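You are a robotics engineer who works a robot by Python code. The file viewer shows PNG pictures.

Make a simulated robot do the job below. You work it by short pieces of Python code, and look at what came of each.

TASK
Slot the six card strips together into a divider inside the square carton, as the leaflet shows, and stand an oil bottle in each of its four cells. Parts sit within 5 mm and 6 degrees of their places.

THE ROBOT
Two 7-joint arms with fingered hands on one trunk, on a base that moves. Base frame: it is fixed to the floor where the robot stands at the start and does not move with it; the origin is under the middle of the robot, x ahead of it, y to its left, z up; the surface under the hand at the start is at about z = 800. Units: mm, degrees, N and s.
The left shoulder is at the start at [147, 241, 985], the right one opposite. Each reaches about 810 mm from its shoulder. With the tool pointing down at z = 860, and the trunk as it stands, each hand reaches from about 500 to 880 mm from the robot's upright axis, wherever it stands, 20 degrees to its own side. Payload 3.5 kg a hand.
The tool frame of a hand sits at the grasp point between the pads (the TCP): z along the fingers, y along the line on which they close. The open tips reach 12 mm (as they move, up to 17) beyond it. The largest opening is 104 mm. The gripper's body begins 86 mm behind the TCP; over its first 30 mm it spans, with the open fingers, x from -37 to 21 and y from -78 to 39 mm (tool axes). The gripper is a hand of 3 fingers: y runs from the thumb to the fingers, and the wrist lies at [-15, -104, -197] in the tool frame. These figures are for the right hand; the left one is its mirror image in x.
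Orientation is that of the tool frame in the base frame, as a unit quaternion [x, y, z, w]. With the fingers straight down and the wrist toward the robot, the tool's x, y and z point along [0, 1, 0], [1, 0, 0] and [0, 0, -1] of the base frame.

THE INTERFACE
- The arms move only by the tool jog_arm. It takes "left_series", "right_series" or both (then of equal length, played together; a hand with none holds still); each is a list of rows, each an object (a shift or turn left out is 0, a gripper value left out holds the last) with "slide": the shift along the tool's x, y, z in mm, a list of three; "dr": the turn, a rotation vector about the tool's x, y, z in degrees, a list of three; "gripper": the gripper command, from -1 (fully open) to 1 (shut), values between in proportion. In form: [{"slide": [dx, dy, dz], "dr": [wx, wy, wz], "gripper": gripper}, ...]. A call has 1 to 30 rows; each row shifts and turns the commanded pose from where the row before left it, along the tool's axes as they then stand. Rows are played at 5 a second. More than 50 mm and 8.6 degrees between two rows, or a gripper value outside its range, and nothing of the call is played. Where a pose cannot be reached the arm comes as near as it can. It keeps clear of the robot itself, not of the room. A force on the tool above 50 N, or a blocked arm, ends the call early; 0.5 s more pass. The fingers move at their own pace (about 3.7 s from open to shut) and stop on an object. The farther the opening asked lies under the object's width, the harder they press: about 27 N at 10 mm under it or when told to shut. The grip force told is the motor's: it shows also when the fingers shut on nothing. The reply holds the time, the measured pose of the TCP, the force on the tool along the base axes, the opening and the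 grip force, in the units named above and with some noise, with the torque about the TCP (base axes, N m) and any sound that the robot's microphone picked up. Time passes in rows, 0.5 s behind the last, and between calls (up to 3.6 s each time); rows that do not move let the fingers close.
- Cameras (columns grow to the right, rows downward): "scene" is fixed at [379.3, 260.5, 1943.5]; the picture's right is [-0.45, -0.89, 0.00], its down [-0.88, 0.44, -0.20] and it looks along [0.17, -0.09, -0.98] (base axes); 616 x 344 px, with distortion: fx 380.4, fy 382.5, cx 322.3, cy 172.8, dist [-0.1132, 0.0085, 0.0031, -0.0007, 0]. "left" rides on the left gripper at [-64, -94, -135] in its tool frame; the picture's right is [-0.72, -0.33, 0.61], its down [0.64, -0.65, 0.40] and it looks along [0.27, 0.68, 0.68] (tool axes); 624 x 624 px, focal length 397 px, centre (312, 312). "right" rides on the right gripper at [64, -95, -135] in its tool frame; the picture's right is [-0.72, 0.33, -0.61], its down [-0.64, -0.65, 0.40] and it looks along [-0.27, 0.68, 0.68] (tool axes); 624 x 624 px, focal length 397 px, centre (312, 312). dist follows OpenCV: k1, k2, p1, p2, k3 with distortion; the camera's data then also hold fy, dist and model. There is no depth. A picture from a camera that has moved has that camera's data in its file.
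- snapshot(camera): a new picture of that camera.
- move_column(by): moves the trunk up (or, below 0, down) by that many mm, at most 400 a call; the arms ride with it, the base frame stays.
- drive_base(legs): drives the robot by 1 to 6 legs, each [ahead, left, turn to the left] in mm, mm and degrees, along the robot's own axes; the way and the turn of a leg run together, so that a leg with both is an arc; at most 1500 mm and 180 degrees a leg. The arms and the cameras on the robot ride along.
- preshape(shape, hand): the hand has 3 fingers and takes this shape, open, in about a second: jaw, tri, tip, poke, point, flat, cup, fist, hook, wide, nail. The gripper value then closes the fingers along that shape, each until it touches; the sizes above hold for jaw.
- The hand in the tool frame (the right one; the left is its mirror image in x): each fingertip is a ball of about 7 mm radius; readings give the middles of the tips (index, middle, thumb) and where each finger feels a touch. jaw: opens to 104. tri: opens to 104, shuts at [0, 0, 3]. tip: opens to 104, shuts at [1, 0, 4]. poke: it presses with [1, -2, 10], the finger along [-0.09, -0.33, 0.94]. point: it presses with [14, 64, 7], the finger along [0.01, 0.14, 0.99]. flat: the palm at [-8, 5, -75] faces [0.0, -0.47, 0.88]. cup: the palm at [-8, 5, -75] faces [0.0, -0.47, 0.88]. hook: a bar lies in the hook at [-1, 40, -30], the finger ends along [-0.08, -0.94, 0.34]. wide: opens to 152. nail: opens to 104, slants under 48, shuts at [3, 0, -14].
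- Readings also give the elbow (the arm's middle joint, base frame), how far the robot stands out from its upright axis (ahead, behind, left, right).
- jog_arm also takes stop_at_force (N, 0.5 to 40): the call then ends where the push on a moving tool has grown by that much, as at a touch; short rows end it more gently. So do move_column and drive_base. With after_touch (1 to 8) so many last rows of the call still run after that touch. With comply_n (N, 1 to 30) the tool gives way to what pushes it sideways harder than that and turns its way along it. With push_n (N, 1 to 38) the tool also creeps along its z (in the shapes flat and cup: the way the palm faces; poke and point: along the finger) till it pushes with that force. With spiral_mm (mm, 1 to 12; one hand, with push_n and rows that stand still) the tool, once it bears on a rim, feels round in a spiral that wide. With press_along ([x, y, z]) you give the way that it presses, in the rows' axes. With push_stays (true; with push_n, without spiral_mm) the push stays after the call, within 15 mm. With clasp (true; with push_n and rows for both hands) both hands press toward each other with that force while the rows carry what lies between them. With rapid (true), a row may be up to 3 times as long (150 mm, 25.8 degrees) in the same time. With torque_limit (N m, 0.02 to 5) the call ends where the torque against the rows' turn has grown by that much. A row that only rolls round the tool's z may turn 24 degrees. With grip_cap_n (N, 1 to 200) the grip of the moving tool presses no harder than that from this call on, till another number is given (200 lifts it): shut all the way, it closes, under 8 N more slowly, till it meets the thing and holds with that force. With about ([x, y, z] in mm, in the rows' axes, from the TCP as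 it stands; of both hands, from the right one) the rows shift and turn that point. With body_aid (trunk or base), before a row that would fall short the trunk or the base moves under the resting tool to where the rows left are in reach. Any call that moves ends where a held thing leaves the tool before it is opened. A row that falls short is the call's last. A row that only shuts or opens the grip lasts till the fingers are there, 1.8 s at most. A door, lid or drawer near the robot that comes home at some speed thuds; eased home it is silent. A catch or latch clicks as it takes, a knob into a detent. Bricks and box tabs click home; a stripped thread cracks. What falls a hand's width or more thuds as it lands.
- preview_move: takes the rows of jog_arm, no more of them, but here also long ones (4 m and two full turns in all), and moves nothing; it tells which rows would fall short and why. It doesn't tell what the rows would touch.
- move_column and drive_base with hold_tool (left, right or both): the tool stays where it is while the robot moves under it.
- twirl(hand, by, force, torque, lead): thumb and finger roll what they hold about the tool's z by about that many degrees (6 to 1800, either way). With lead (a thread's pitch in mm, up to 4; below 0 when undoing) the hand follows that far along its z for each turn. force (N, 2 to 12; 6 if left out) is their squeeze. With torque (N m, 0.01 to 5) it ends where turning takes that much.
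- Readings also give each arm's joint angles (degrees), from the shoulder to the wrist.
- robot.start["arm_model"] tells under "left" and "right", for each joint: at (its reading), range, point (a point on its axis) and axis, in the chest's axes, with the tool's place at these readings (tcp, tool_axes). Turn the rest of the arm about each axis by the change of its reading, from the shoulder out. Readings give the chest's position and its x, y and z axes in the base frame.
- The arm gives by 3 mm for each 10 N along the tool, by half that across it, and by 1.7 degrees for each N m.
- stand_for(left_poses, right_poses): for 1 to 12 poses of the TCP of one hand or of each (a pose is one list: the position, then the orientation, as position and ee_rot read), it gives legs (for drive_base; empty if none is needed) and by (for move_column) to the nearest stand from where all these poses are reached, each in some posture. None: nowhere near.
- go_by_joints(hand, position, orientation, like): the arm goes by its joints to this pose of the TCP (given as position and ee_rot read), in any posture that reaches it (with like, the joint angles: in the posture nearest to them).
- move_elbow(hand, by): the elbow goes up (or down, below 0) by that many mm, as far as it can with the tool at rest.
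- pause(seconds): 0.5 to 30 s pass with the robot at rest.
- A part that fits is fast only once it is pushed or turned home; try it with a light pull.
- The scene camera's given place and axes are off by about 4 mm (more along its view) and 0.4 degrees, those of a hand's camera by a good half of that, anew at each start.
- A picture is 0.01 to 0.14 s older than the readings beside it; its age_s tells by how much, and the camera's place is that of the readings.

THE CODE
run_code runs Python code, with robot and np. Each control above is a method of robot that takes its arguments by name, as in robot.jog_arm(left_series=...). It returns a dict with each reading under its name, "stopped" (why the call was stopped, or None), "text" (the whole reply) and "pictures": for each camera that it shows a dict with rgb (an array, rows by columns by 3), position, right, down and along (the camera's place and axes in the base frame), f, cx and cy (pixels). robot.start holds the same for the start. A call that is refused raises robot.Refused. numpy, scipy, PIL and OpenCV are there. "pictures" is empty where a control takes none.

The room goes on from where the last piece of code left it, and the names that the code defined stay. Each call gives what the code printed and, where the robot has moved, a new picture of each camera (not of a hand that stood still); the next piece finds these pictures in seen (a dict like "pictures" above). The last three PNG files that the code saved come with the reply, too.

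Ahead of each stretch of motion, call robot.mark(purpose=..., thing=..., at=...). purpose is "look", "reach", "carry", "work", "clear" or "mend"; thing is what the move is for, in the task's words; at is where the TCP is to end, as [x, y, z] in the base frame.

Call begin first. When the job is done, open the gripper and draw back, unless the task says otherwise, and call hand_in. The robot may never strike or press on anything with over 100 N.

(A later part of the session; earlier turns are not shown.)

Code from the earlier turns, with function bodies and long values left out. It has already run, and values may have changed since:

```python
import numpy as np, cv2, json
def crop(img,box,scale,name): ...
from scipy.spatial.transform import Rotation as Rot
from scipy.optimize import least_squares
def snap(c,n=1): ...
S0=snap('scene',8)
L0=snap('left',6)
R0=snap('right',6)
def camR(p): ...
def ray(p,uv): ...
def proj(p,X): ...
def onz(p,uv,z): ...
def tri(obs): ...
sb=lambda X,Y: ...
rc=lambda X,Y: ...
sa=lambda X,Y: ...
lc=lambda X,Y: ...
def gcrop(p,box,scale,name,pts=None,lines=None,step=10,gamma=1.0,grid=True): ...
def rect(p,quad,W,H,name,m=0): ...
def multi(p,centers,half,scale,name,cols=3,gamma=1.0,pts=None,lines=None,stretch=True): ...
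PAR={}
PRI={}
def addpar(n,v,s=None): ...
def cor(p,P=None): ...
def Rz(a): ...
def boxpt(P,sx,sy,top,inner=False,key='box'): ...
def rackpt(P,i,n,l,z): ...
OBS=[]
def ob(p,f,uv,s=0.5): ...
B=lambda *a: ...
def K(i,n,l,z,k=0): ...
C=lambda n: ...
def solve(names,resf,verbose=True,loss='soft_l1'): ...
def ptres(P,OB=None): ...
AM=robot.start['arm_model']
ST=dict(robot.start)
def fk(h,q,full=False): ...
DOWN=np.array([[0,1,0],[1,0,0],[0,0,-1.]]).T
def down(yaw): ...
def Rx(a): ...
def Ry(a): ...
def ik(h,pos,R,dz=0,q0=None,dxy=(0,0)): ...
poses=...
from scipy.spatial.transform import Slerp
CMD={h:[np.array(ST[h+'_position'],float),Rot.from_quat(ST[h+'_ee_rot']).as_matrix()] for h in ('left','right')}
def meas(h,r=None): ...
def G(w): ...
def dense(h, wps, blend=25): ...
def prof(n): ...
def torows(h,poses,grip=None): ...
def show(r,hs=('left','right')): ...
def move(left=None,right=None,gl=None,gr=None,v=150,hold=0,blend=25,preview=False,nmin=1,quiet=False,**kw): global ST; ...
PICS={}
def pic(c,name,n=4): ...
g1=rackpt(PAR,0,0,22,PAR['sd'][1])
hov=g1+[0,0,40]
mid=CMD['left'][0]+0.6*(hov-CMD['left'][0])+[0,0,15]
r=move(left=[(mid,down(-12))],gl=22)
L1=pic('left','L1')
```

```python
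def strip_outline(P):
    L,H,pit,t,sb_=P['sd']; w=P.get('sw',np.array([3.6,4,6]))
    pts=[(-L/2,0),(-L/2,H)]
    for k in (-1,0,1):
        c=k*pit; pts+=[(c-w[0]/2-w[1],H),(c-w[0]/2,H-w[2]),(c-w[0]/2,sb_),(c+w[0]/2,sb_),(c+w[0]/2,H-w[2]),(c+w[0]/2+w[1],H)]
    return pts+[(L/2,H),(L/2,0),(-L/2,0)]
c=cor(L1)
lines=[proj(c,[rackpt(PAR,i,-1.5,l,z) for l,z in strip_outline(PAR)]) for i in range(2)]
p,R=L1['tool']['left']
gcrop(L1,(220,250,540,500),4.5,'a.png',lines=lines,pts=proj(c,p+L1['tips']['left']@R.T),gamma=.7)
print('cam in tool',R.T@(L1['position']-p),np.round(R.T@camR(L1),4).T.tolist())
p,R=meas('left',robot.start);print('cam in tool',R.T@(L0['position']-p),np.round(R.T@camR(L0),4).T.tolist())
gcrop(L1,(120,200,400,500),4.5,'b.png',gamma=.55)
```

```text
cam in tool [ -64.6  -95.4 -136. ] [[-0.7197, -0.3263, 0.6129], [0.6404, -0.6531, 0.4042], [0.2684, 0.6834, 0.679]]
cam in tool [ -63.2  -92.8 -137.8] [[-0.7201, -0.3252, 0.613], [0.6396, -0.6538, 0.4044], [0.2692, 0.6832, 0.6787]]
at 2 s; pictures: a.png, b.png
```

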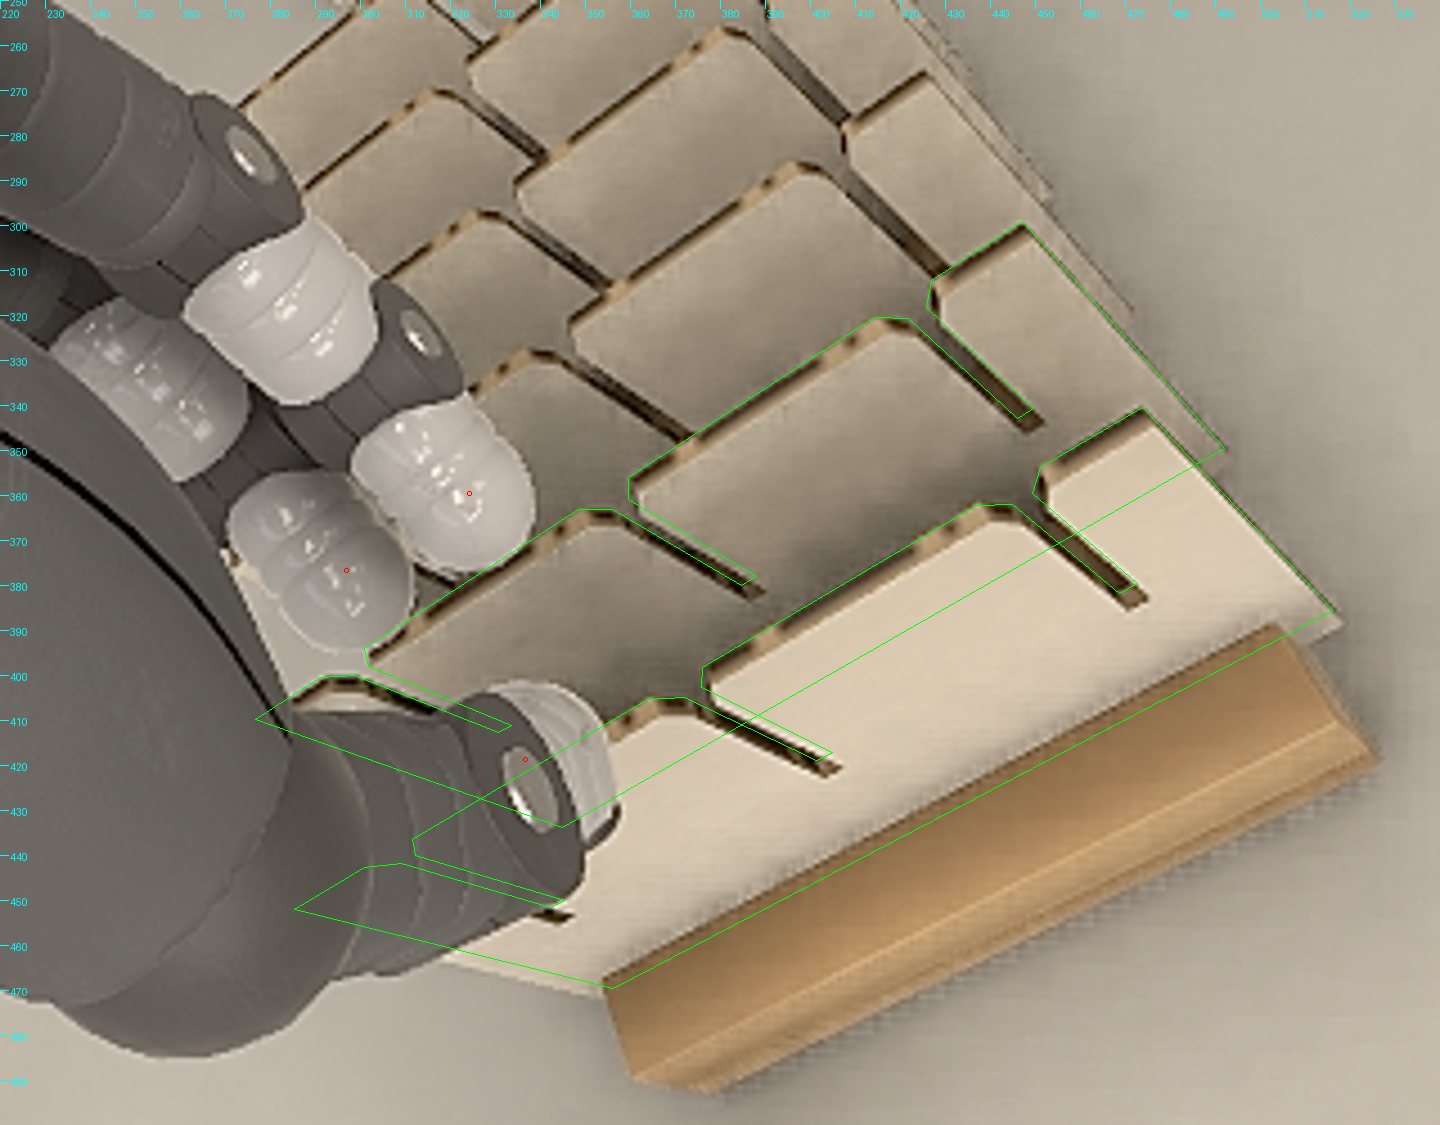

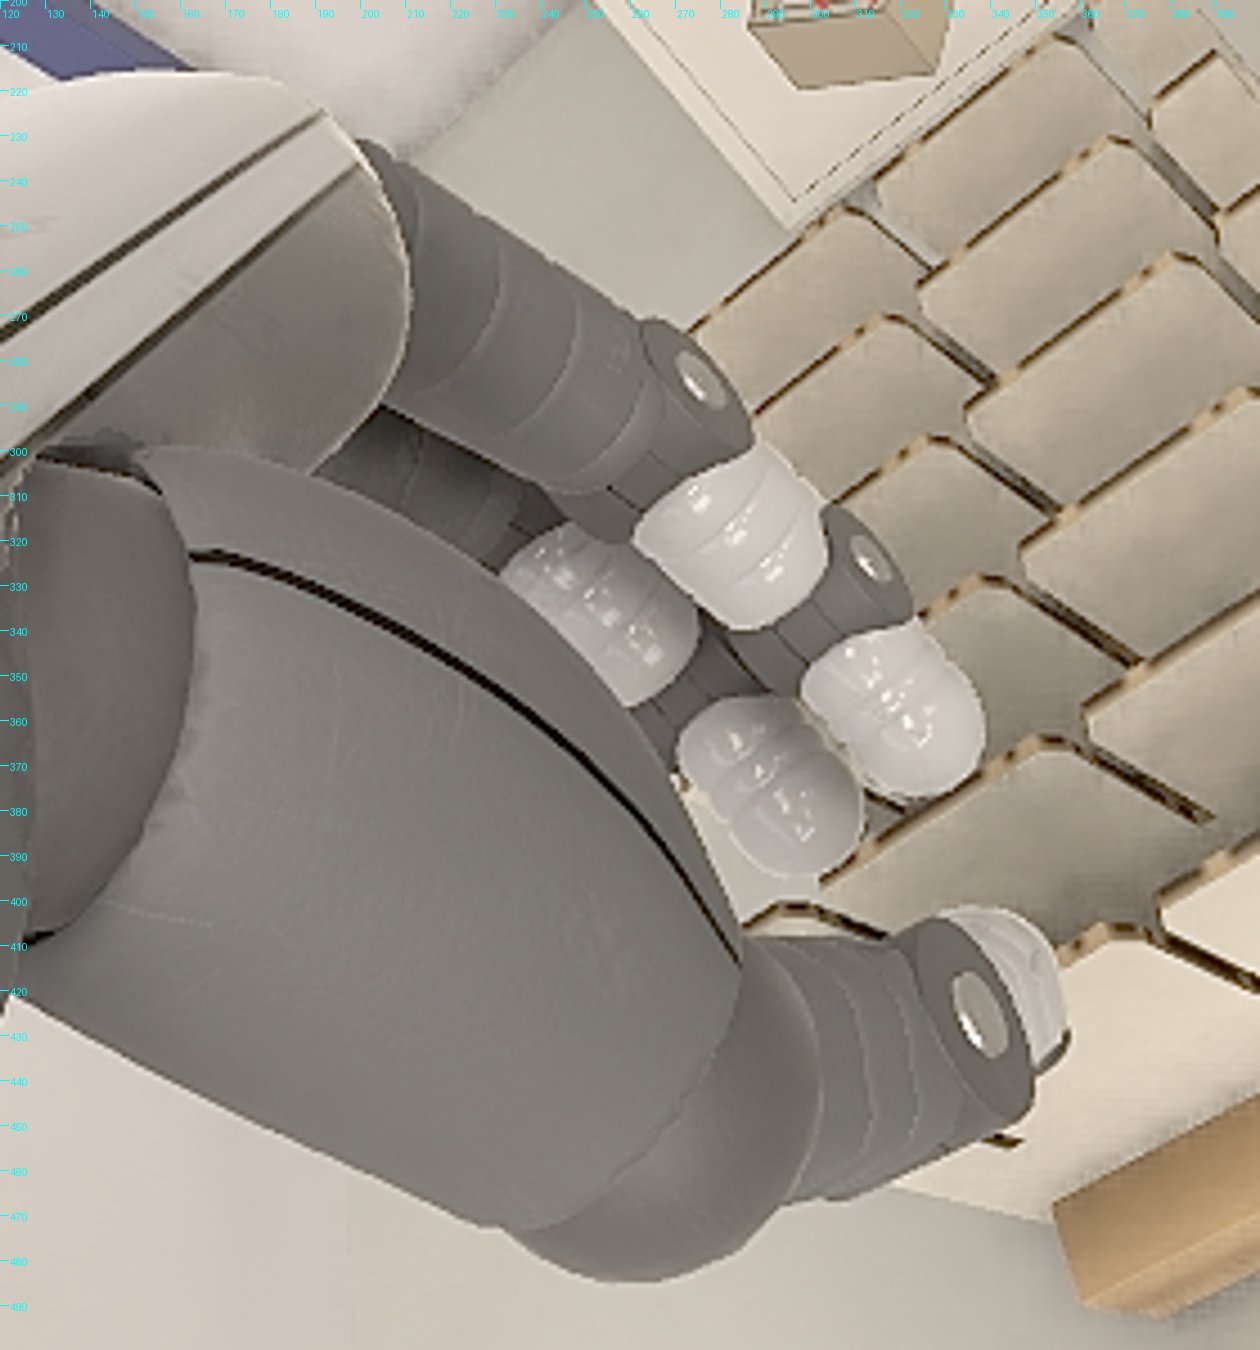

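```python
CAMT={'left':(np.array([-64.,-94.3,-135.5]),camR({'right':[-0.7199,-0.3257,0.613],'down':[0.64,-0.6534,0.4043],'along':[0.2688,0.6833,0.6788]})),
      'right':(np.array([64.,-95,-135.5]),camR({'right':[-0.7198,0.3253,-0.6132],'down':[-0.64,-0.6532,0.4047],'along':[-0.2689,0.6838,0.6783]}))}
def toolcam(h,P=None):
    o,R=CAMT[h]; return cor({'position':o,'right':R[:,0],'down':R[:,1],'along':R[:,2],'f':397.2,'cx':312.,'cy':312.,'cam':h},P)
tc=toolcam('left')
def onx(c,uv,x):
    o,d=ray(c,uv); return o+d*(x-o[0])/d[0]
for n,uv,xs in [('idx DIP',(313.5,324),(-13,-15,-17)),('idx PIP',(276,284.5),(-15,-17,-19)),('thumb IP',(338,425),(-8,-11,-14,-17))]:
    print(n,[onx(tc,uv,x) for x in xs])
CMD['left'][0]=CMD['left'][0]+[0.6,1.5,0.9]
r=move(left=[(hov,down(-19.1))],gl=24,v=120)
L2=pic('left','L2')
p,R=L2['tool']['left'];print('cam in tool',R.T@(L2['position']-p),np.round(R.T@camR(L2),4).T.tolist())
c=cor(L2)
lines=[proj(c,[rackpt(PAR,i,-1.5,l,z) for l,z in strip_outline(PAR)]) for i in range(2)]
gcrop(L2,(220,150,600,540),3.5,'a.png',lines=lines,pts=proj(c,p+L2['tips']['left']@R.T),gamma=.7)
```

```text
idx DIP [array([-13. ,  25.6,  -7.9]), array([-15. ,  21. , -12.8]), array([-17. ,  16.3, -17.7])]
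idx PIP [array([-15. ,  35.8, -31.6]), array([-17. ,  30.6, -35.7]), array([-19. ,  25.3, -39.9])]
thumb IP [array([ -8. , -28.2, -16.8]), array([-11. , -31.7, -23. ]), array([-14. , -35.3, -29.3]), array([-17. , -38.8, -35.5])]
t 4.1 stopped None {}
left [594.9 463.4 964.1] dp [ 0.6 -0.4 -1.9] drot [-0.13, 0.19, 0.04] F [-0.3, -0.1, -0.6] T [-0.01, -0.02, -0.01] w 24.9 gf 0.1 [[-5.6, 19.3, 3.6], [10.8, 18.9, 3.7], [0.0, -19.1, 3.1]] {} q [133.2, 72.8, -84.6, 80.3, 99.0, -81.3, -9.5]
cam in tool [ -64.5  -94.4 -137. ] [[-0.7183, -0.329, 0.613], [0.6419, -0.6531, 0.4017], [0.2682, 0.682, 0.6804]]
at 4 s; pictures: scene, left, a.png
```

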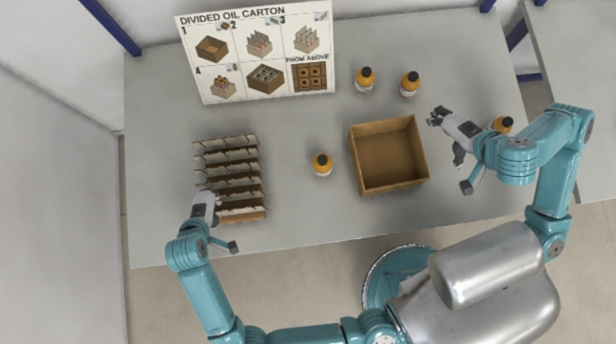

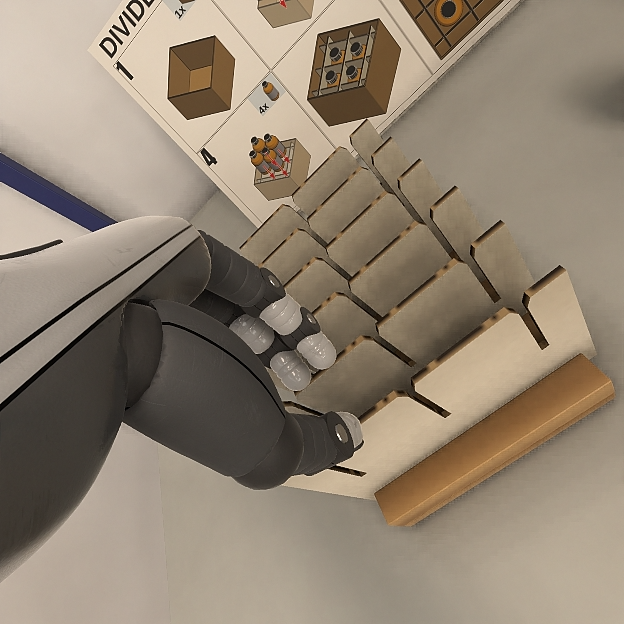

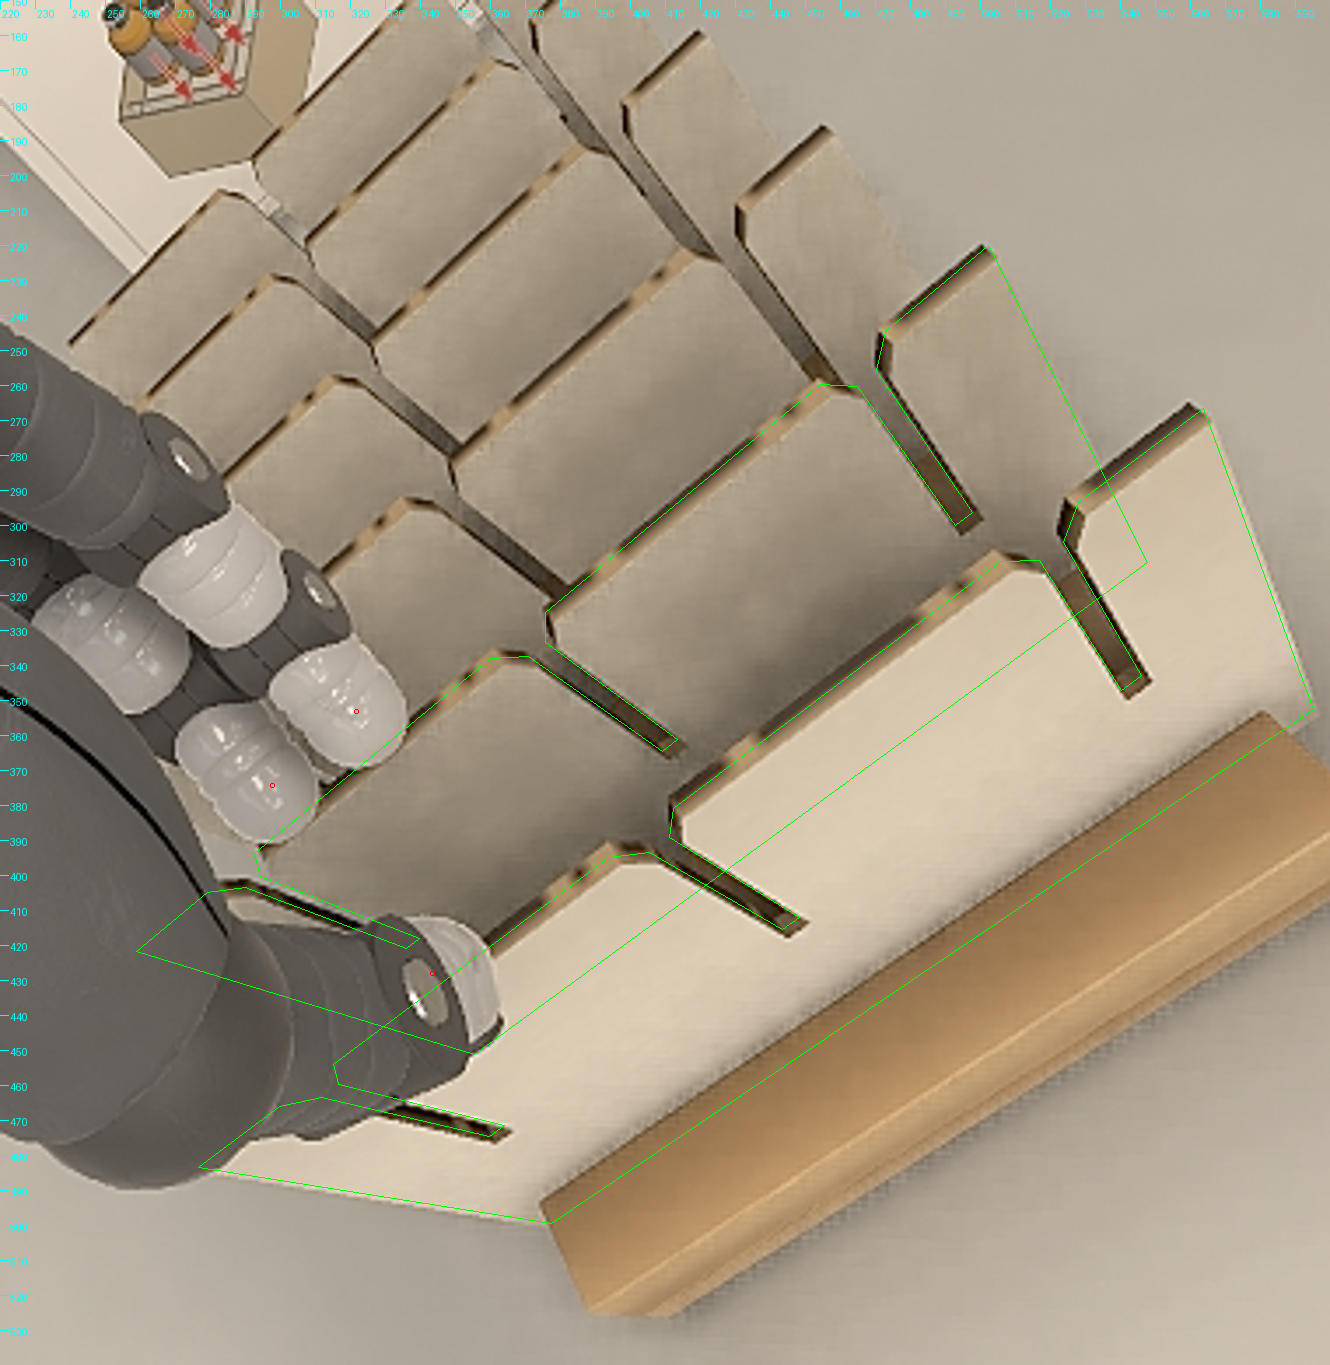

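```python
from scipy.ndimage import map_coordinates, gaussian_filter1d
HANDL=np.array([(0,250),(60,236),(135,210),(190,212),(210,226),(270,260),(292,288),(322,320),(342,345),(343,385),(364,415),(368,446),(355,466),(305,481),(280,494),(245,494),(200,478),(124,428),(95,495),(0,590)],np.float32)
def free(p,uv,mask=None):
    if not(3<uv[0]<p['rgb'].shape[1]-3 and 3<uv[1]<p['rgb'].shape[0]-3): return False
    ms=list(p.get('masks',[]))+([] if mask is None else list(mask))
    if p['cam']!='scene' and not p.get('nohand'):
        ms.append(HANDL if p['cam']=='left' else np.float32([624,0])+HANDL*np.float32([-1,1]))
    return all(cv2.pointPolygonTest(np.float32(m),(float(uv[0]),float(uv[1])),False)<0 for m in ms)
def chan(p,mode):
    k='_'+mode
    if k not in p:
        a=np.asarray(p['rgb'],float)
        p[k]=a@[.3,.59,.11] if mode=='y' else (a[...,2] if mode=='b' else a[...,0]-a[...,2])
    return p[k]
def findedge(p,A,B,inside=None,pol=0,rng=2.5,step=3,mode='y',thr=5,trim=2.5,mask=None,P=None):
    # returns subpixel edge points; pol=+1: the side of 'inside' is brighter
    c=cor(p,P); a,b=proj(c,[A,B]); ln=np.linalg.norm(b-a)
    if ln<2*trim+0.5 or (np.array([A,B])-c['position']).dot(c['along']).min()<20: return np.zeros((0,2))
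    ts=np.linspace(trim/ln,1-trim/ln,max(1,min(150,int(ln/step)))) if ln>2*step else np.array([.5])
    X=np.array(A)+ts[:,None]*(np.array(B)-np.array(A)); U=proj(c,X); d=(b-a)/ln; n=np.array([-d[1],d[0]])
    if inside is not None and (proj(c,(np.array(A)+B)/2+inside)[0]-proj(c,(np.array(A)+B)/2)[0])@n<0: n=-n
    img=chan(p,mode); s=np.arange(-rng-1.5,rng+1.51,.25); out=[]
    for u in U:
        if not free(p,u,mask): continue
        g=0
        for k in (-1,0,1):
            q=u+k*d+s[:,None]*n; g=g+map_coordinates(img,[q[:,1]-.5,q[:,0]-.5],order=1,mode='nearest')/3
        g=gaussian_filter1d(g,2,order=1)*4; g=np.abs(g) if pol==0 else g*pol
        g2=g[6:-6]; i=int(np.argmax(g2))+6
        if g[i]<thr or g[i]<g[i-1] or g[i]<g[i+1]: continue
        out.append(u+(s[i]+.25*.5*(g[i-1]-g[i+1])/(g[i-1]-2*g[i]+g[i+1]-1e-9))*n)
    return np.array(out).reshape(-1,2)
def normpts(p,U):
    x=np.c_[(U[:,0]-p['cx'])/p['f'],(U[:,1]-p['cy'])/p.get('fy',p['f'])]
    if p.get('dist') is not None: x=cv2.undistortPointsIter(x[:,None],np.eye(3),np.array(p['dist'],float),None,None,(3,50,1e-10))[:,0]
    return np.c_[x,np.ones(len(x))]
def edge(E,p,f,inside=None,s=0.3,**kw):
    A,B=f(PAR); U=findedge(p,A,B,inside,**kw)
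    if len(U): E.append((p,f,U,normpts(p,U),s*max(1,np.sqrt(len(U)/4))))
def edres(P,E,raw=False):
    cache={}; r=[]
    for p,f,U,N,s in E:
        if id(p) not in cache: c=cor(p,P); cache[id(p)]=(c['position'],np.array([c['right'],c['down'],c['along']]))
        o,Rt=cache[id(p)]; A,B=f(P); n=np.cross(Rt@(A-o),Rt@(B-o)); n/=np.hypot(n[0],n[1])
        r.append(N@n*p['f']/(1 if raw else s))
    return r if raw else np.concatenate(r)
_pc={}
def poseR(v):
    k=tuple(v[3:6])
    if k not in _pc:
        if len(_pc)>5000:_pc.clear()
        _pc[k]=Rot.from_euler('ZYX',v[3:6],degrees=True).as_matrix()
    return _pc[k]
# strip frame: origin middle of the plain edge, x normal, y length, z toward the slotted edge. pose=[x,y,z,yaw,lean,roll]
def spt(P,key,n,l,z,F=None):
    X=P[key][:3]+poseR(P[key])@np.array([n,l,z]); return X if F is None else F[0]+F[1]@X
def sedge(key,i,side,F=None):
    def f(P):
        o=strip_outline(P); n=side*P['sd'][3]/2
        return spt(P,key,n,*o[i],F),spt(P,key,n,*o[i+1],F)
    return f
def sdir(key,i,F=None):
    o=np.array(strip_outline(PAR)); d=o[i+1]-o[i]; d/=np.linalg.norm(d); v=poseR(PAR[key])@np.array([0,d[1],-d[0]])
    return v if F is None else F[1]@v
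def spoly(p,key,side,F=None): return proj(cor(p),[spt(PAR,key,side*PAR['sd'][3]/2,l,z,F) for l,z in strip_outline(PAR)])
addpar('sw',[4,4,6],[1,2,3])
for i in range(6): addpar('r%d'%i,np.r_[rackpt(PAR,i,0,0,0),PAR['rack'][2],0,0],[20,20,20,3,1.0,.1])
L0['id']='pic_L0';R0['id']='pic_R0';L0['nohand']=R0['nohand']=True
L0['masks']=[[(0,200),(200,220),(310,290),(312,315),(290,338),(262,332),(284,390),(295,420),(420,540),(380,580),(0,600)]]
def picpar(p): addpar(p['id'],np.zeros(6),[.7,.7,.7,.08,.08,.08])
for p in (L0,R0,L1,L2): picpar(p)
# coarse points
def SP(key,n,l,z,k=0): return lambda P:spt(P,key,n*P['sd'][3]/2,l*P['sd'][0]/2+k*P['sd'][2],P['sd'][1] if z==1 else (0 if z==0 else P['sd'][4]))
O2=[(L2,SP('r0',-1,-1,1),np.array([220+1207/3.5,150+419/3.5]),.5),(L2,SP('r0',-1,-1,0),np.array([220+1318/3.5,150+716/3.5]),.5),(L2,SP('r0',-1,0,.5,-1),np.array([220+1140/3.5,150+691/3.5]),.5),(L2,SP('r0',-1,0,.5,0),np.array([220+798/3.5,150+931/3.5]),.5),(L2,SP('r0',-1,0,.5,1),np.array([220+503/3.5,150+1138/3.5]),.5),
(L1,SP('r0',-1,-1,1),np.array([220+1148/4.5,250+421/4.5]),.5),(L1,SP('r0',-1,-1,0),np.array([220+1343/4.5,250+624/4.5]),.5),(L1,SP('r0',-1,0,.5,-1),np.array([220+1139/4.5,250+605/4.5]),.5),(L1,SP('r0',-1,0,.5,0),np.array([220+834/4.5,250+773/4.5]),.5),(L1,SP('r0',-1,0,.5,1),np.array([220+567/4.5,250+920/4.5]),.5),
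(L0,SP('r0',-1,0,.5,-1),np.array((416.5,370.2)),.5),(L0,SP('r0',-1,0,.5,0),np.array((368,387)),.5),(L0,SP('r0',-1,0,.5,1),np.array((325,402)),.5),(L0,SP('r0',0,-1,1),np.array((413.5,344)),.5),(L0,SP('r0',0,1,1),np.array((283.7,395)),.5)]
names=['r0','sd','left','pic_L0','pic_L1','pic_L2']
solve(names,lambda P:ptres(P,O2),verbose=False)
for it in range(2):
    E0=[]
    for p in (L0,L1,L2):
        for i in range(21): edge(E0,p,sedge('r0',i,-1),sdir('r0',i),pol=1,rng=1.5,trim=2)
        for i in (1,7,13,19): edge(E0,p,sedge('r0',i,1),sdir('r0',i),pol=-1,rng=1.5,thr=10)
    o=solve(names+['sw'],lambda P:np.r_[edres(P,E0),ptres(P,[O2[1],O2[6]])],verbose=it==1)
print(np.std(np.concatenate(edres(PAR,E0,True))))
gcrop(L2,(260,240,610,520),4,'a.png',lines=[spoly(L2,'r0',-1)],pts=np.vstack([e[2] for e in E0 if e[0] is L2]),gamma=.8)
```

```text
r0 [586.9, 445.13, 813.07, -19.0, 0.09, -0.01] +- [2.62, 2.46, 3.37, 0.23, 0.22, 0.09]
sd [178.0, 111.06, 65.3, 3.85, 55.08] +- [0.95, 1.05, 0.35, 0.06, 0.85]
left [-0.23, 0.97, -0.54, -0.05, 0.15, -0.02] +- [2.33, 2.42, 2.77, 0.19, 0.16, 0.19]
pic_L0 [0.48, 0.49, -0.13, -0.05, 0.04, 0.0] +- [0.65, 0.67, 0.67, 0.07, 0.07, 0.06]
pic_L1 [-0.26, -0.87, 0.59, 0.1, -0.03, 0.03] +- [0.52, 0.55, 0.58, 0.07, 0.07, 0.06]
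pic_L2 [-0.22, 0.36, -0.47, -0.04, 0.0, -0.04] +- [0.57, 0.62, 0.68, 0.07, 0.07, 0.06]
sw [4.47, 3.12, 6.31] +- [0.07, 0.14, 0.3]
rms 0.33015327794282195 573
0.148226415146036
at 4 s; pictures: a.png
```

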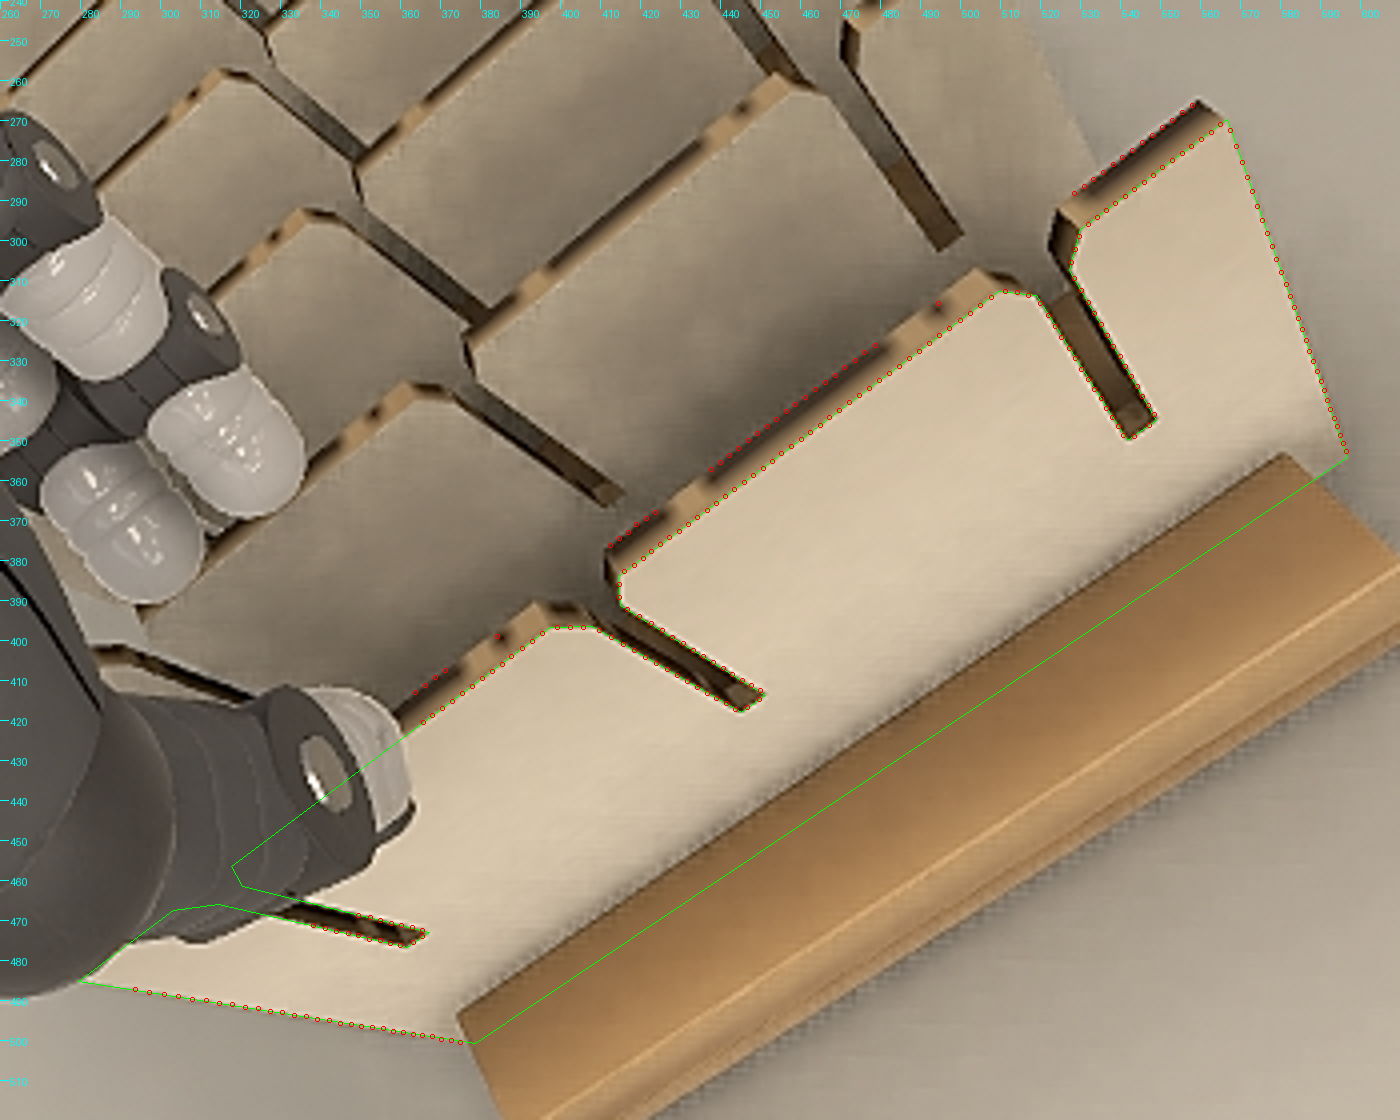

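```python
g=spt(PAR,'r0',0,21,PAR['sd'][1]-4.5); print(g)
r=move(left=[(g,down(PAR['r0'][3]))],gl=20,v=60)
L3=pic('left','L3')
r=move(left=[(g,None)],gl=0,hold=2,grip_cap_n=12)
print(r['text'])
L4=pic('left','L4')
gcrop(L3,(230,200,624,560),3,'a.png',lines=[spoly(L3,'r0',-1)],gamma=.8)
gcrop(L4,(230,200,624,560),3,'b.png',lines=[spoly(L4,'r0',-1)],gamma=.8)
```

```text
[593.9 464.9 919.6]
t 5.6 stopped None {}
left [593.7 463.9 919.6] dp [-0.2 -1.  -0. ] drot [-0.13, 0.19, -0.06] F [0.0, 1.3, 0.3] T [-0.01, -0.04, 0.02] w 20.5 gf 0.1 [[-5.5, 16.7, 3.9], [11.1, 16.4, 4.4], [0.0, -16.7, 2.5]] {} q [127.4, 76.6, -85.6, 85.5, 98.5, -74.5, -9.3]
t 7.4 stopped None {}
left [593.8 463.9 919.9] dp [-0.1 -1.   0.3] drot [-0.13, 0.19, -0.06] F [-0.1, 0.0, -0.9] T [0.0, 0.01, -0.02] w 2.3 gf 11.8 [[-6.5, 6.2, 3.9], [10.7, 5.8, 4.4], [-0.1, -7.6, 2.4]] {'left_mean force': [-0.02, 0.14, 0.08], 'left_touch': [[-4.4, 0.5, 4.7], [11.3, 1.6, 4.1], [0.1, -3.5, 2.2]]} q [127.4, 76.6, -85.5, 85.5, 98.5, -74.5, -9.3]
t: 7.4
left_position: [593.8, 463.9, 919.9]
left_ee_rot: [0.814, 0.58, -0.002, 0.0]
left_contact_force: [-0.1, 0.0, -0.9]
left_mean force: [-0.02, 0.14, 0.08]
left_ft_torque: [0.0, 0.01, -0.02]
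left_grip_width: 2.3
left_grasp_force: 11.8
left_shape: jaw
left_fingertips: [[-6.5, 6.2, 3.9], [10.7, 5.8, 4.4], [-0.1, -7.6, 2.4]]
left_touch: [[-4.4, 0.5, 4.7], [11.3, 1.6, 4.1], [0.1, -3.5, 2.2]]
left_joint angles: [127.4, 76.6, -85.5, 85.5, 98.5, -74.5, -9.3]
left_elbow: [239.1, 525.5, 1015.5]
right_position: [465.5, -82.7, 1122.6]
right_ee_rot: [0.707, 0.707, 0.0, 0.0]
right_contact_force: [0.7, 0.4, -0.5]
right_mean force: [-0.08, -0.03, 0.05]
right_ft_torque: [0.03, 0.0, 0.02]
right_grip_width: 103.4
right_grasp_force: 0.1
right_shape: jaw
right_fingertips: [[6.4, 57.4, 3.3], [-11.6, 58.5, 4.4], [-0.2, -58.6, 1.7]]
right_joint angles: [148.8, 23.2, -64.9, 98.7, -84.9, 115.0, -103.1]
right_elbow: [366.2, -335.3, 1170.1]
left joints allow a turn about the tool's z of: [70.0, -160.0]
trunk travel left (down, up): [-86.0, 668.0]
robot x, y, heading: [0.6, 0.2, -0.1]
stands out: [645.0, 240.0, 587.0, 405.0]
chest position: [127.9, 1.2, 993.8]
chest axes: [[0.9348, 0.0, -0.3553], [0.0, 1.0, 0.0], [0.3553, 0.0, 0.9348]]
at 7 s; pictures: scene, left, a.png, b.png
```

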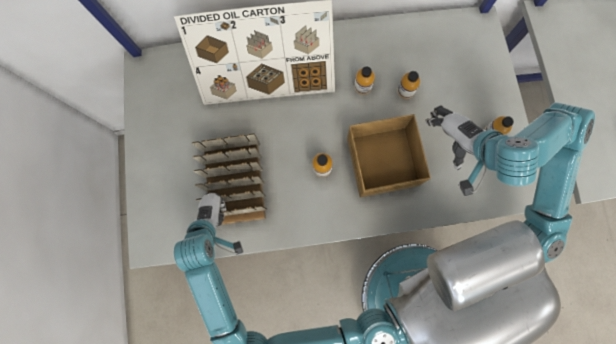

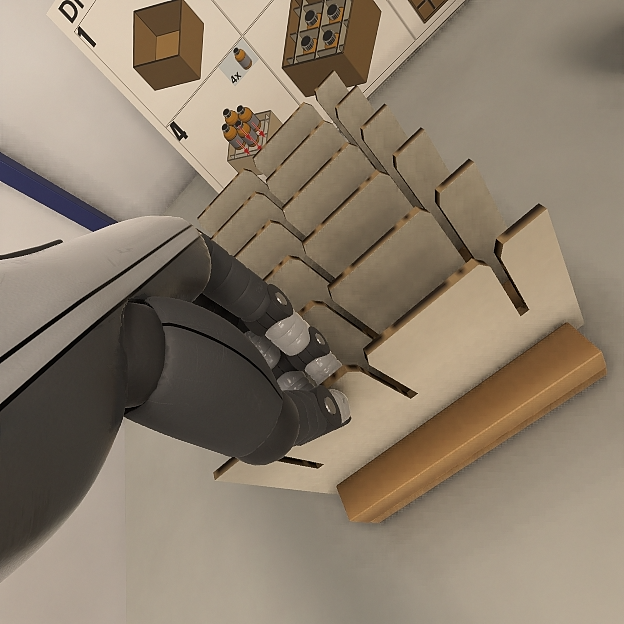

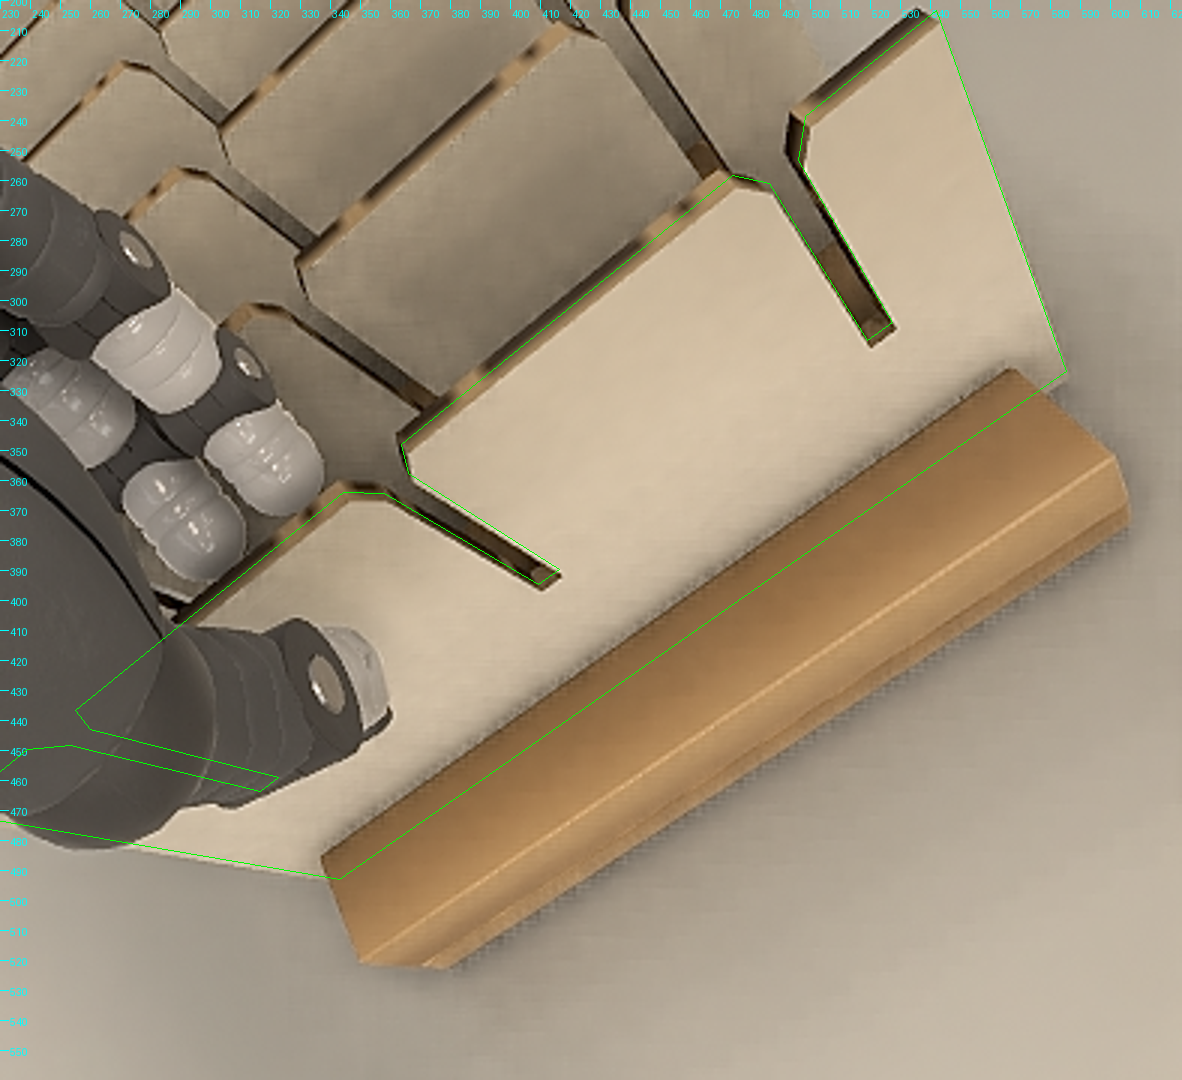

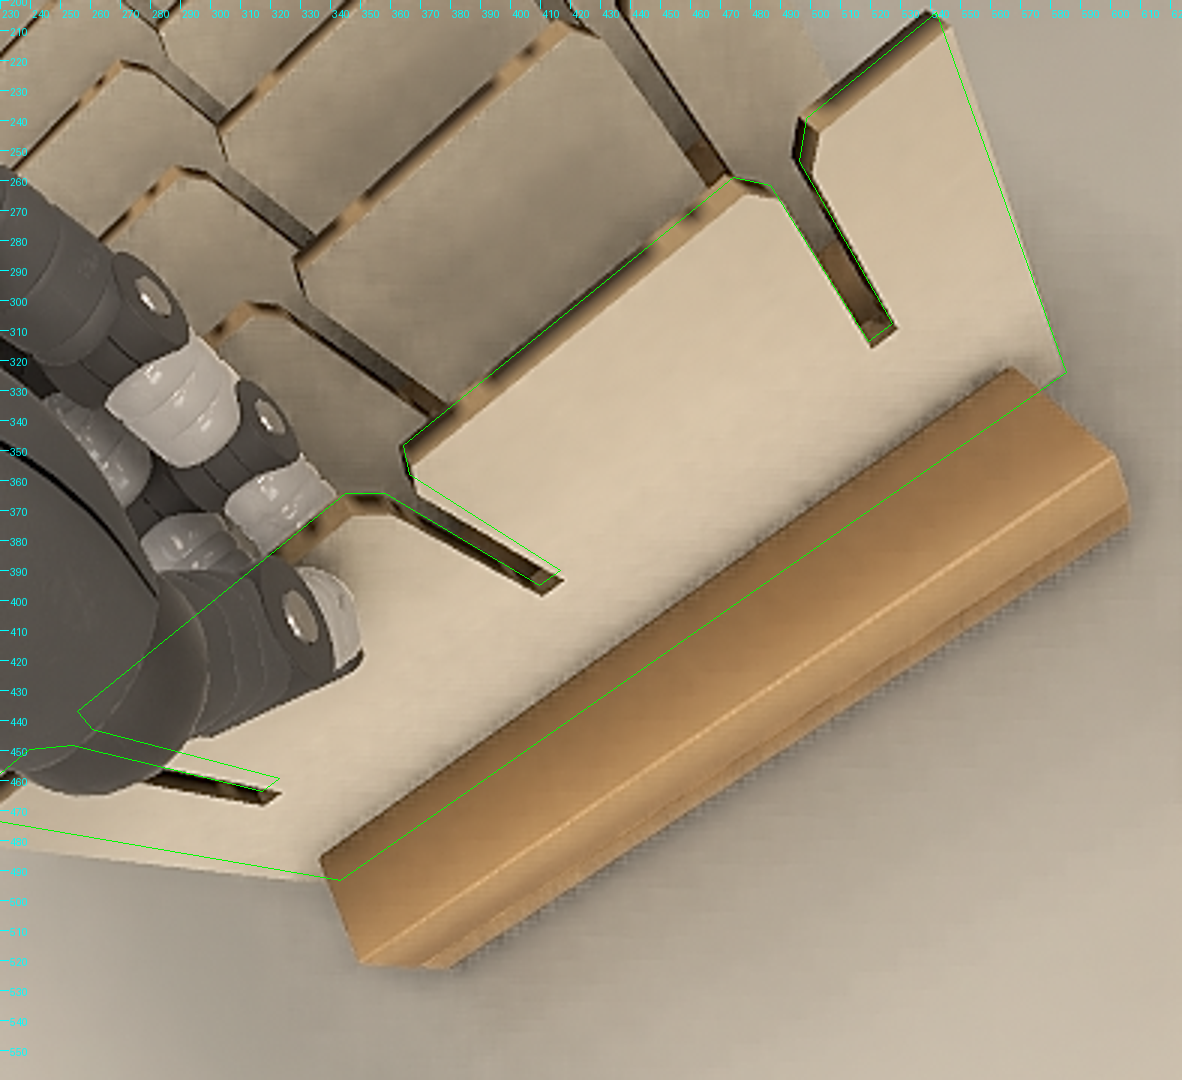

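```python
HANDC=np.array([(0,250),(60,236),(135,210),(190,212),(210,228),(280,280),(296,310),(324,332),(346,362),(342,386),(356,420),(348,430),(302,449),(280,468),(245,469),(200,457),(126,420),(95,495),(0,590)],np.float32)
def closedmask(p):
    p['nohand']=True; p['masks']=[HANDC if p['cam']=='left' else np.float32([624,0])+HANDC*np.float32([-1,1])]
def toolpic(p):
    q={k:v for k,v in p.items() if k!='id'}; o,R=CAMT[p['cam']]; q.update(position=o,right=R[:,0],down=R[:,1],along=R[:,2]); return q
# in-hand frames: the model pose is given in a frame that is upright when the tool points down
FH={'left':(np.zeros(3),DOWN.T),'right':(np.zeros(3),DOWN.T)}
def fitstrip(ps,key,F=None,side=None,rngs=(6,3,1.5),edges=range(22),extra=None,names=(),verbose=True,pol=1,mask=None,thr=5):
    for k,rng in enumerate(rngs):
        E=[]
        for p in ps:
            sd_=side
            if side is None: sd_=np.sign((cor(p)['position']-spt(PAR,key,0,0,0,F))@(spt(PAR,key,1,0,0,F)-spt(PAR,key,0,0,0,F)))
            for i in edges:
                edge(E,p,sedge(key,i,sd_,F),sdir(key,i,F),pol=pol,rng=rng,trim=max(2,rng*.7),mask=mask,thr=thr)
        o=solve([key]+list(names),(lambda P:edres(P,E)) if extra is None else (lambda P:np.r_[edres(P,E),extra(P)]),verbose=verbose and k==len(rngs)-1)
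    if verbose: print('edge px rms',np.std(np.concatenate(edres(PAR,E,True))).round(2))
    return E
closedmask(L4); picpar(L3); picpar(L4)
T4=toolpic(L4)
addpar('h4',[0,-20,-106.5,0,0,0],[20,20,20,5,5,5])
E4=fitstrip([T4],'h4',FH['left'],edges=range(21))
def gripoff(P,key,h='left'):
    # tool y of the strip's mid-plane at the tips
    n=FH[h][1]@poseR(P[key])[:,0]; o=spt(P,key,0,0,0,FH[h]); return ((o-np.array([0,0,3.3]))@n)/n[1]
print('midplane y',gripoff(PAR,'h4'),'top z',spt(PAR,'h4',0,20,PAR['sd'][1],FH['left']))
E3=fitstrip([L0,L1,L2,L3],'r0',rngs=(4,1.5),edges=range(21),names=['left','pic_L0','pic_L1','pic_L2','pic_L3','sd','sw','h4'],extra=lambda P:np.r_[ptres(P,[O2[1],O2[6]]),edres(P,E4),(gripoff(P,'h4')+1.1)/.4,(P['sd'][3]-3.9)/.05])
print('top z',spt(PAR,'h4',0,20,PAR['sd'][1],FH['left']))
print('table edge',[onz(cor(S0),uv,799) for uv in [(130,268),(525,208),(123,55),(497,0)]])
def camat(h,pos,R):
    o,Rc=CAMT[h]; Q=R@Rc; return {'position':np.array(pos)+R@o,'right':Q[:,0],'down':Q[:,1],'along':Q[:,2],'f':397.2,'cx':312.,'cy':312.,'cam':h}
for pos,R in [((490,-225,1040),Rx(30)@down(0)),((490,-225,1020),Rx(35)@down(10)),((480,-220,1050),Rx(30)@down(-16)),((500,-230,1060),Rx(25)@down(10))]:
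    c=camat('right',pos,R); print(c['position'],proj(c,[boxpt(PAR,a,b,1) for a,b in ((1,1),(1,-1),(-1,-1),(-1,1))]).round().tolist(),ik('right',pos,R))
for pos,y in [((551,44,1040),74),((551,44,910),74),((515,-81,1040),-106),((515,-81,910),-106),((533,-18,1040),-106),((533,-18,1040),74)]: print(pos,y,ik('left',pos,down(y)))
```

```text
h4 [0.84, -19.5, -105.48, 0.61, -1.81, 0.1] +- [0.09, 0.06, 0.1, 0.03, 0.06, 0.04]
rms 0.20257685413170243 282
edge px rms 0.13
midplane y -2.602263560809966 top z [ 0.3 -2.9 -5.6]
r0 [588.01, 445.85, 810.85, -19.09, 0.22, -0.02] +- [1.11, 2.28, 3.11, 0.22, 0.2, 0.09]
left [-0.88, 0.56, 0.4, -0.1, 0.22, 0.06] +- [2.22, 2.0, 2.03, 0.17, 0.16, 0.19]
pic_L0 [0.7, 0.37, -0.23, -0.07, 0.06, -0.02] +- [0.66, 0.64, 0.67, 0.07, 0.08, 0.07]
pic_L1 [-0.1, -0.6, 0.52, 0.1, -0.02, 0.04] +- [0.48, 0.5, 0.56, 0.07, 0.07, 0.06]
pic_L2 [-0.17, 1.05, -0.27, -0.01, 0.02, -0.03] +- [0.45, 0.53, 0.47, 0.06, 0.06, 0.06]
pic_L3 [-0.39, -0.55, -0.07, -0.02, -0.03, 0.02] +- [0.46, 0.56, 0.52, 0.06, 0.06, 0.06]
sd [178.97, 111.46, 65.68, 3.89, 55.34] +- [0.78, 0.94, 0.29, 0.05, 0.82]
sw [4.59, 3.1, 6.15] +- [0.04, 0.07, 0.13]
h4 [1.98, -18.8, -106.95, 0.54, -1.63, 0.11] +- [0.55, 2.29, 2.96, 0.22, 0.2, 0.11]
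rms 0.24197588430570738 995
edge px rms 0.11
top z [ 1.  -1.4 -4.5]
table edge [array([591.9, 811.6, 799. ]), array([ 204.4, -345.1,  799. ]), array([1263. ,  585.9,  799. ]), array([ 862.1, -674.1,  799. ])]
[ 395.  -237.3 1189.3] [[85.0, 225.0], [226.0, 325.0], [-12.0, 510.0], [-165.0, 331.0]] (array([ 122.7,   70.8,  -54.9,  120.8,  -78.3,   83.6, -113.4]), np.float64(0.0005769776837504205), np.float64(23.1663770031319), array([ 262. , -516.4, 1027.9]))
[ 385.3 -264.6 1157.7] [[136.0, 238.0], [253.0, 332.0], [-7.0, 481.0], [-95.0, 309.0]] (array([ 100.6,   76.3,  -38.5,  123.6,  -75.6,   72.3, -125.7]), np.float64(0.004270261716617478), np.float64(20.43257657618601), array([ 238.2, -528.1,  992.9]))
[ 406.3 -211.8 1211.2] [[21.0, 228.0], [204.0, 308.0], [30.0, 540.0], [-215.0, 406.0]] (array([134.3,  65.9, -62.7, 120.3, -78.3,  93.7, -94.4]), np.float64(0.0009908152719795339), np.float64(21.27805243270069), array([ 275.7, -504.2, 1057.1]))
[ 395.3 -245.1 1202.5] [[110.0, 225.0], [220.0, 344.0], [-47.0, 483.0], [-144.0, 284.0]] (array([ 125.1,   67.5,  -55.1,  114.5,  -76.8,   85.1, -127.1]), np.float64(0.0006330566485530276), np.float64(29.545147393044985), array([ 275.7, -508.9, 1036.4]))
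(551, 44, 1040) 74 (array([ 160.8,   -8.1, -116.6,   61.1,  118.4, -115. ,  124.4]), np.float64(0.003930117718587991), np.float64(1.4210854715202004e-14), array([ 346. ,  173.8, 1204.5]))
(551, 44, 910) 74 (array([ 147. ,   -3. , -112.9,   80.2,  109.7, -106.6,  143.8]), np.float64(0.001955102226121393), np.float64(8.354242127862818), array([ 395.2,  199.6, 1154.7]))
(515, -81, 1040) -106 (array([129.8,   0.7, -66.1,  59.4, 119.1, -90.5, -35.3]), np.float64(0.0016492389721260645), np.float64(23.655681472146696), array([ 428.3,  218.9, 1095.9]))
(515, -81, 910) -106 (array([114.4,   7.7, -71.4,  78.7, 110.1, -78.3, -33. ]), np.float64(0.0007478073558205046), np.float64(30.7210843266405), array([ 448. ,  255.2, 1014.6]))
(533, -18, 1040) -106 (array([128.6,   9.6, -66.1,  63.5, 121.2, -93.8, -38.6]), np.float64(0.0013956882100242768), np.float64(21.230983867273693), array([ 430.5,  266.2, 1089.8]))
(533, -18, 1040) 74 (array([ 164. ,  -22.4, -125.5,   47.4,  130.5, -115. ,  120.4]), np.float64(0.012329401662765183), np.float64(1.4210854715202004e-14), array([ 321.8,  105.3, 1192.8]))
at 7 s; pictures: none, as the robot has not moved
```

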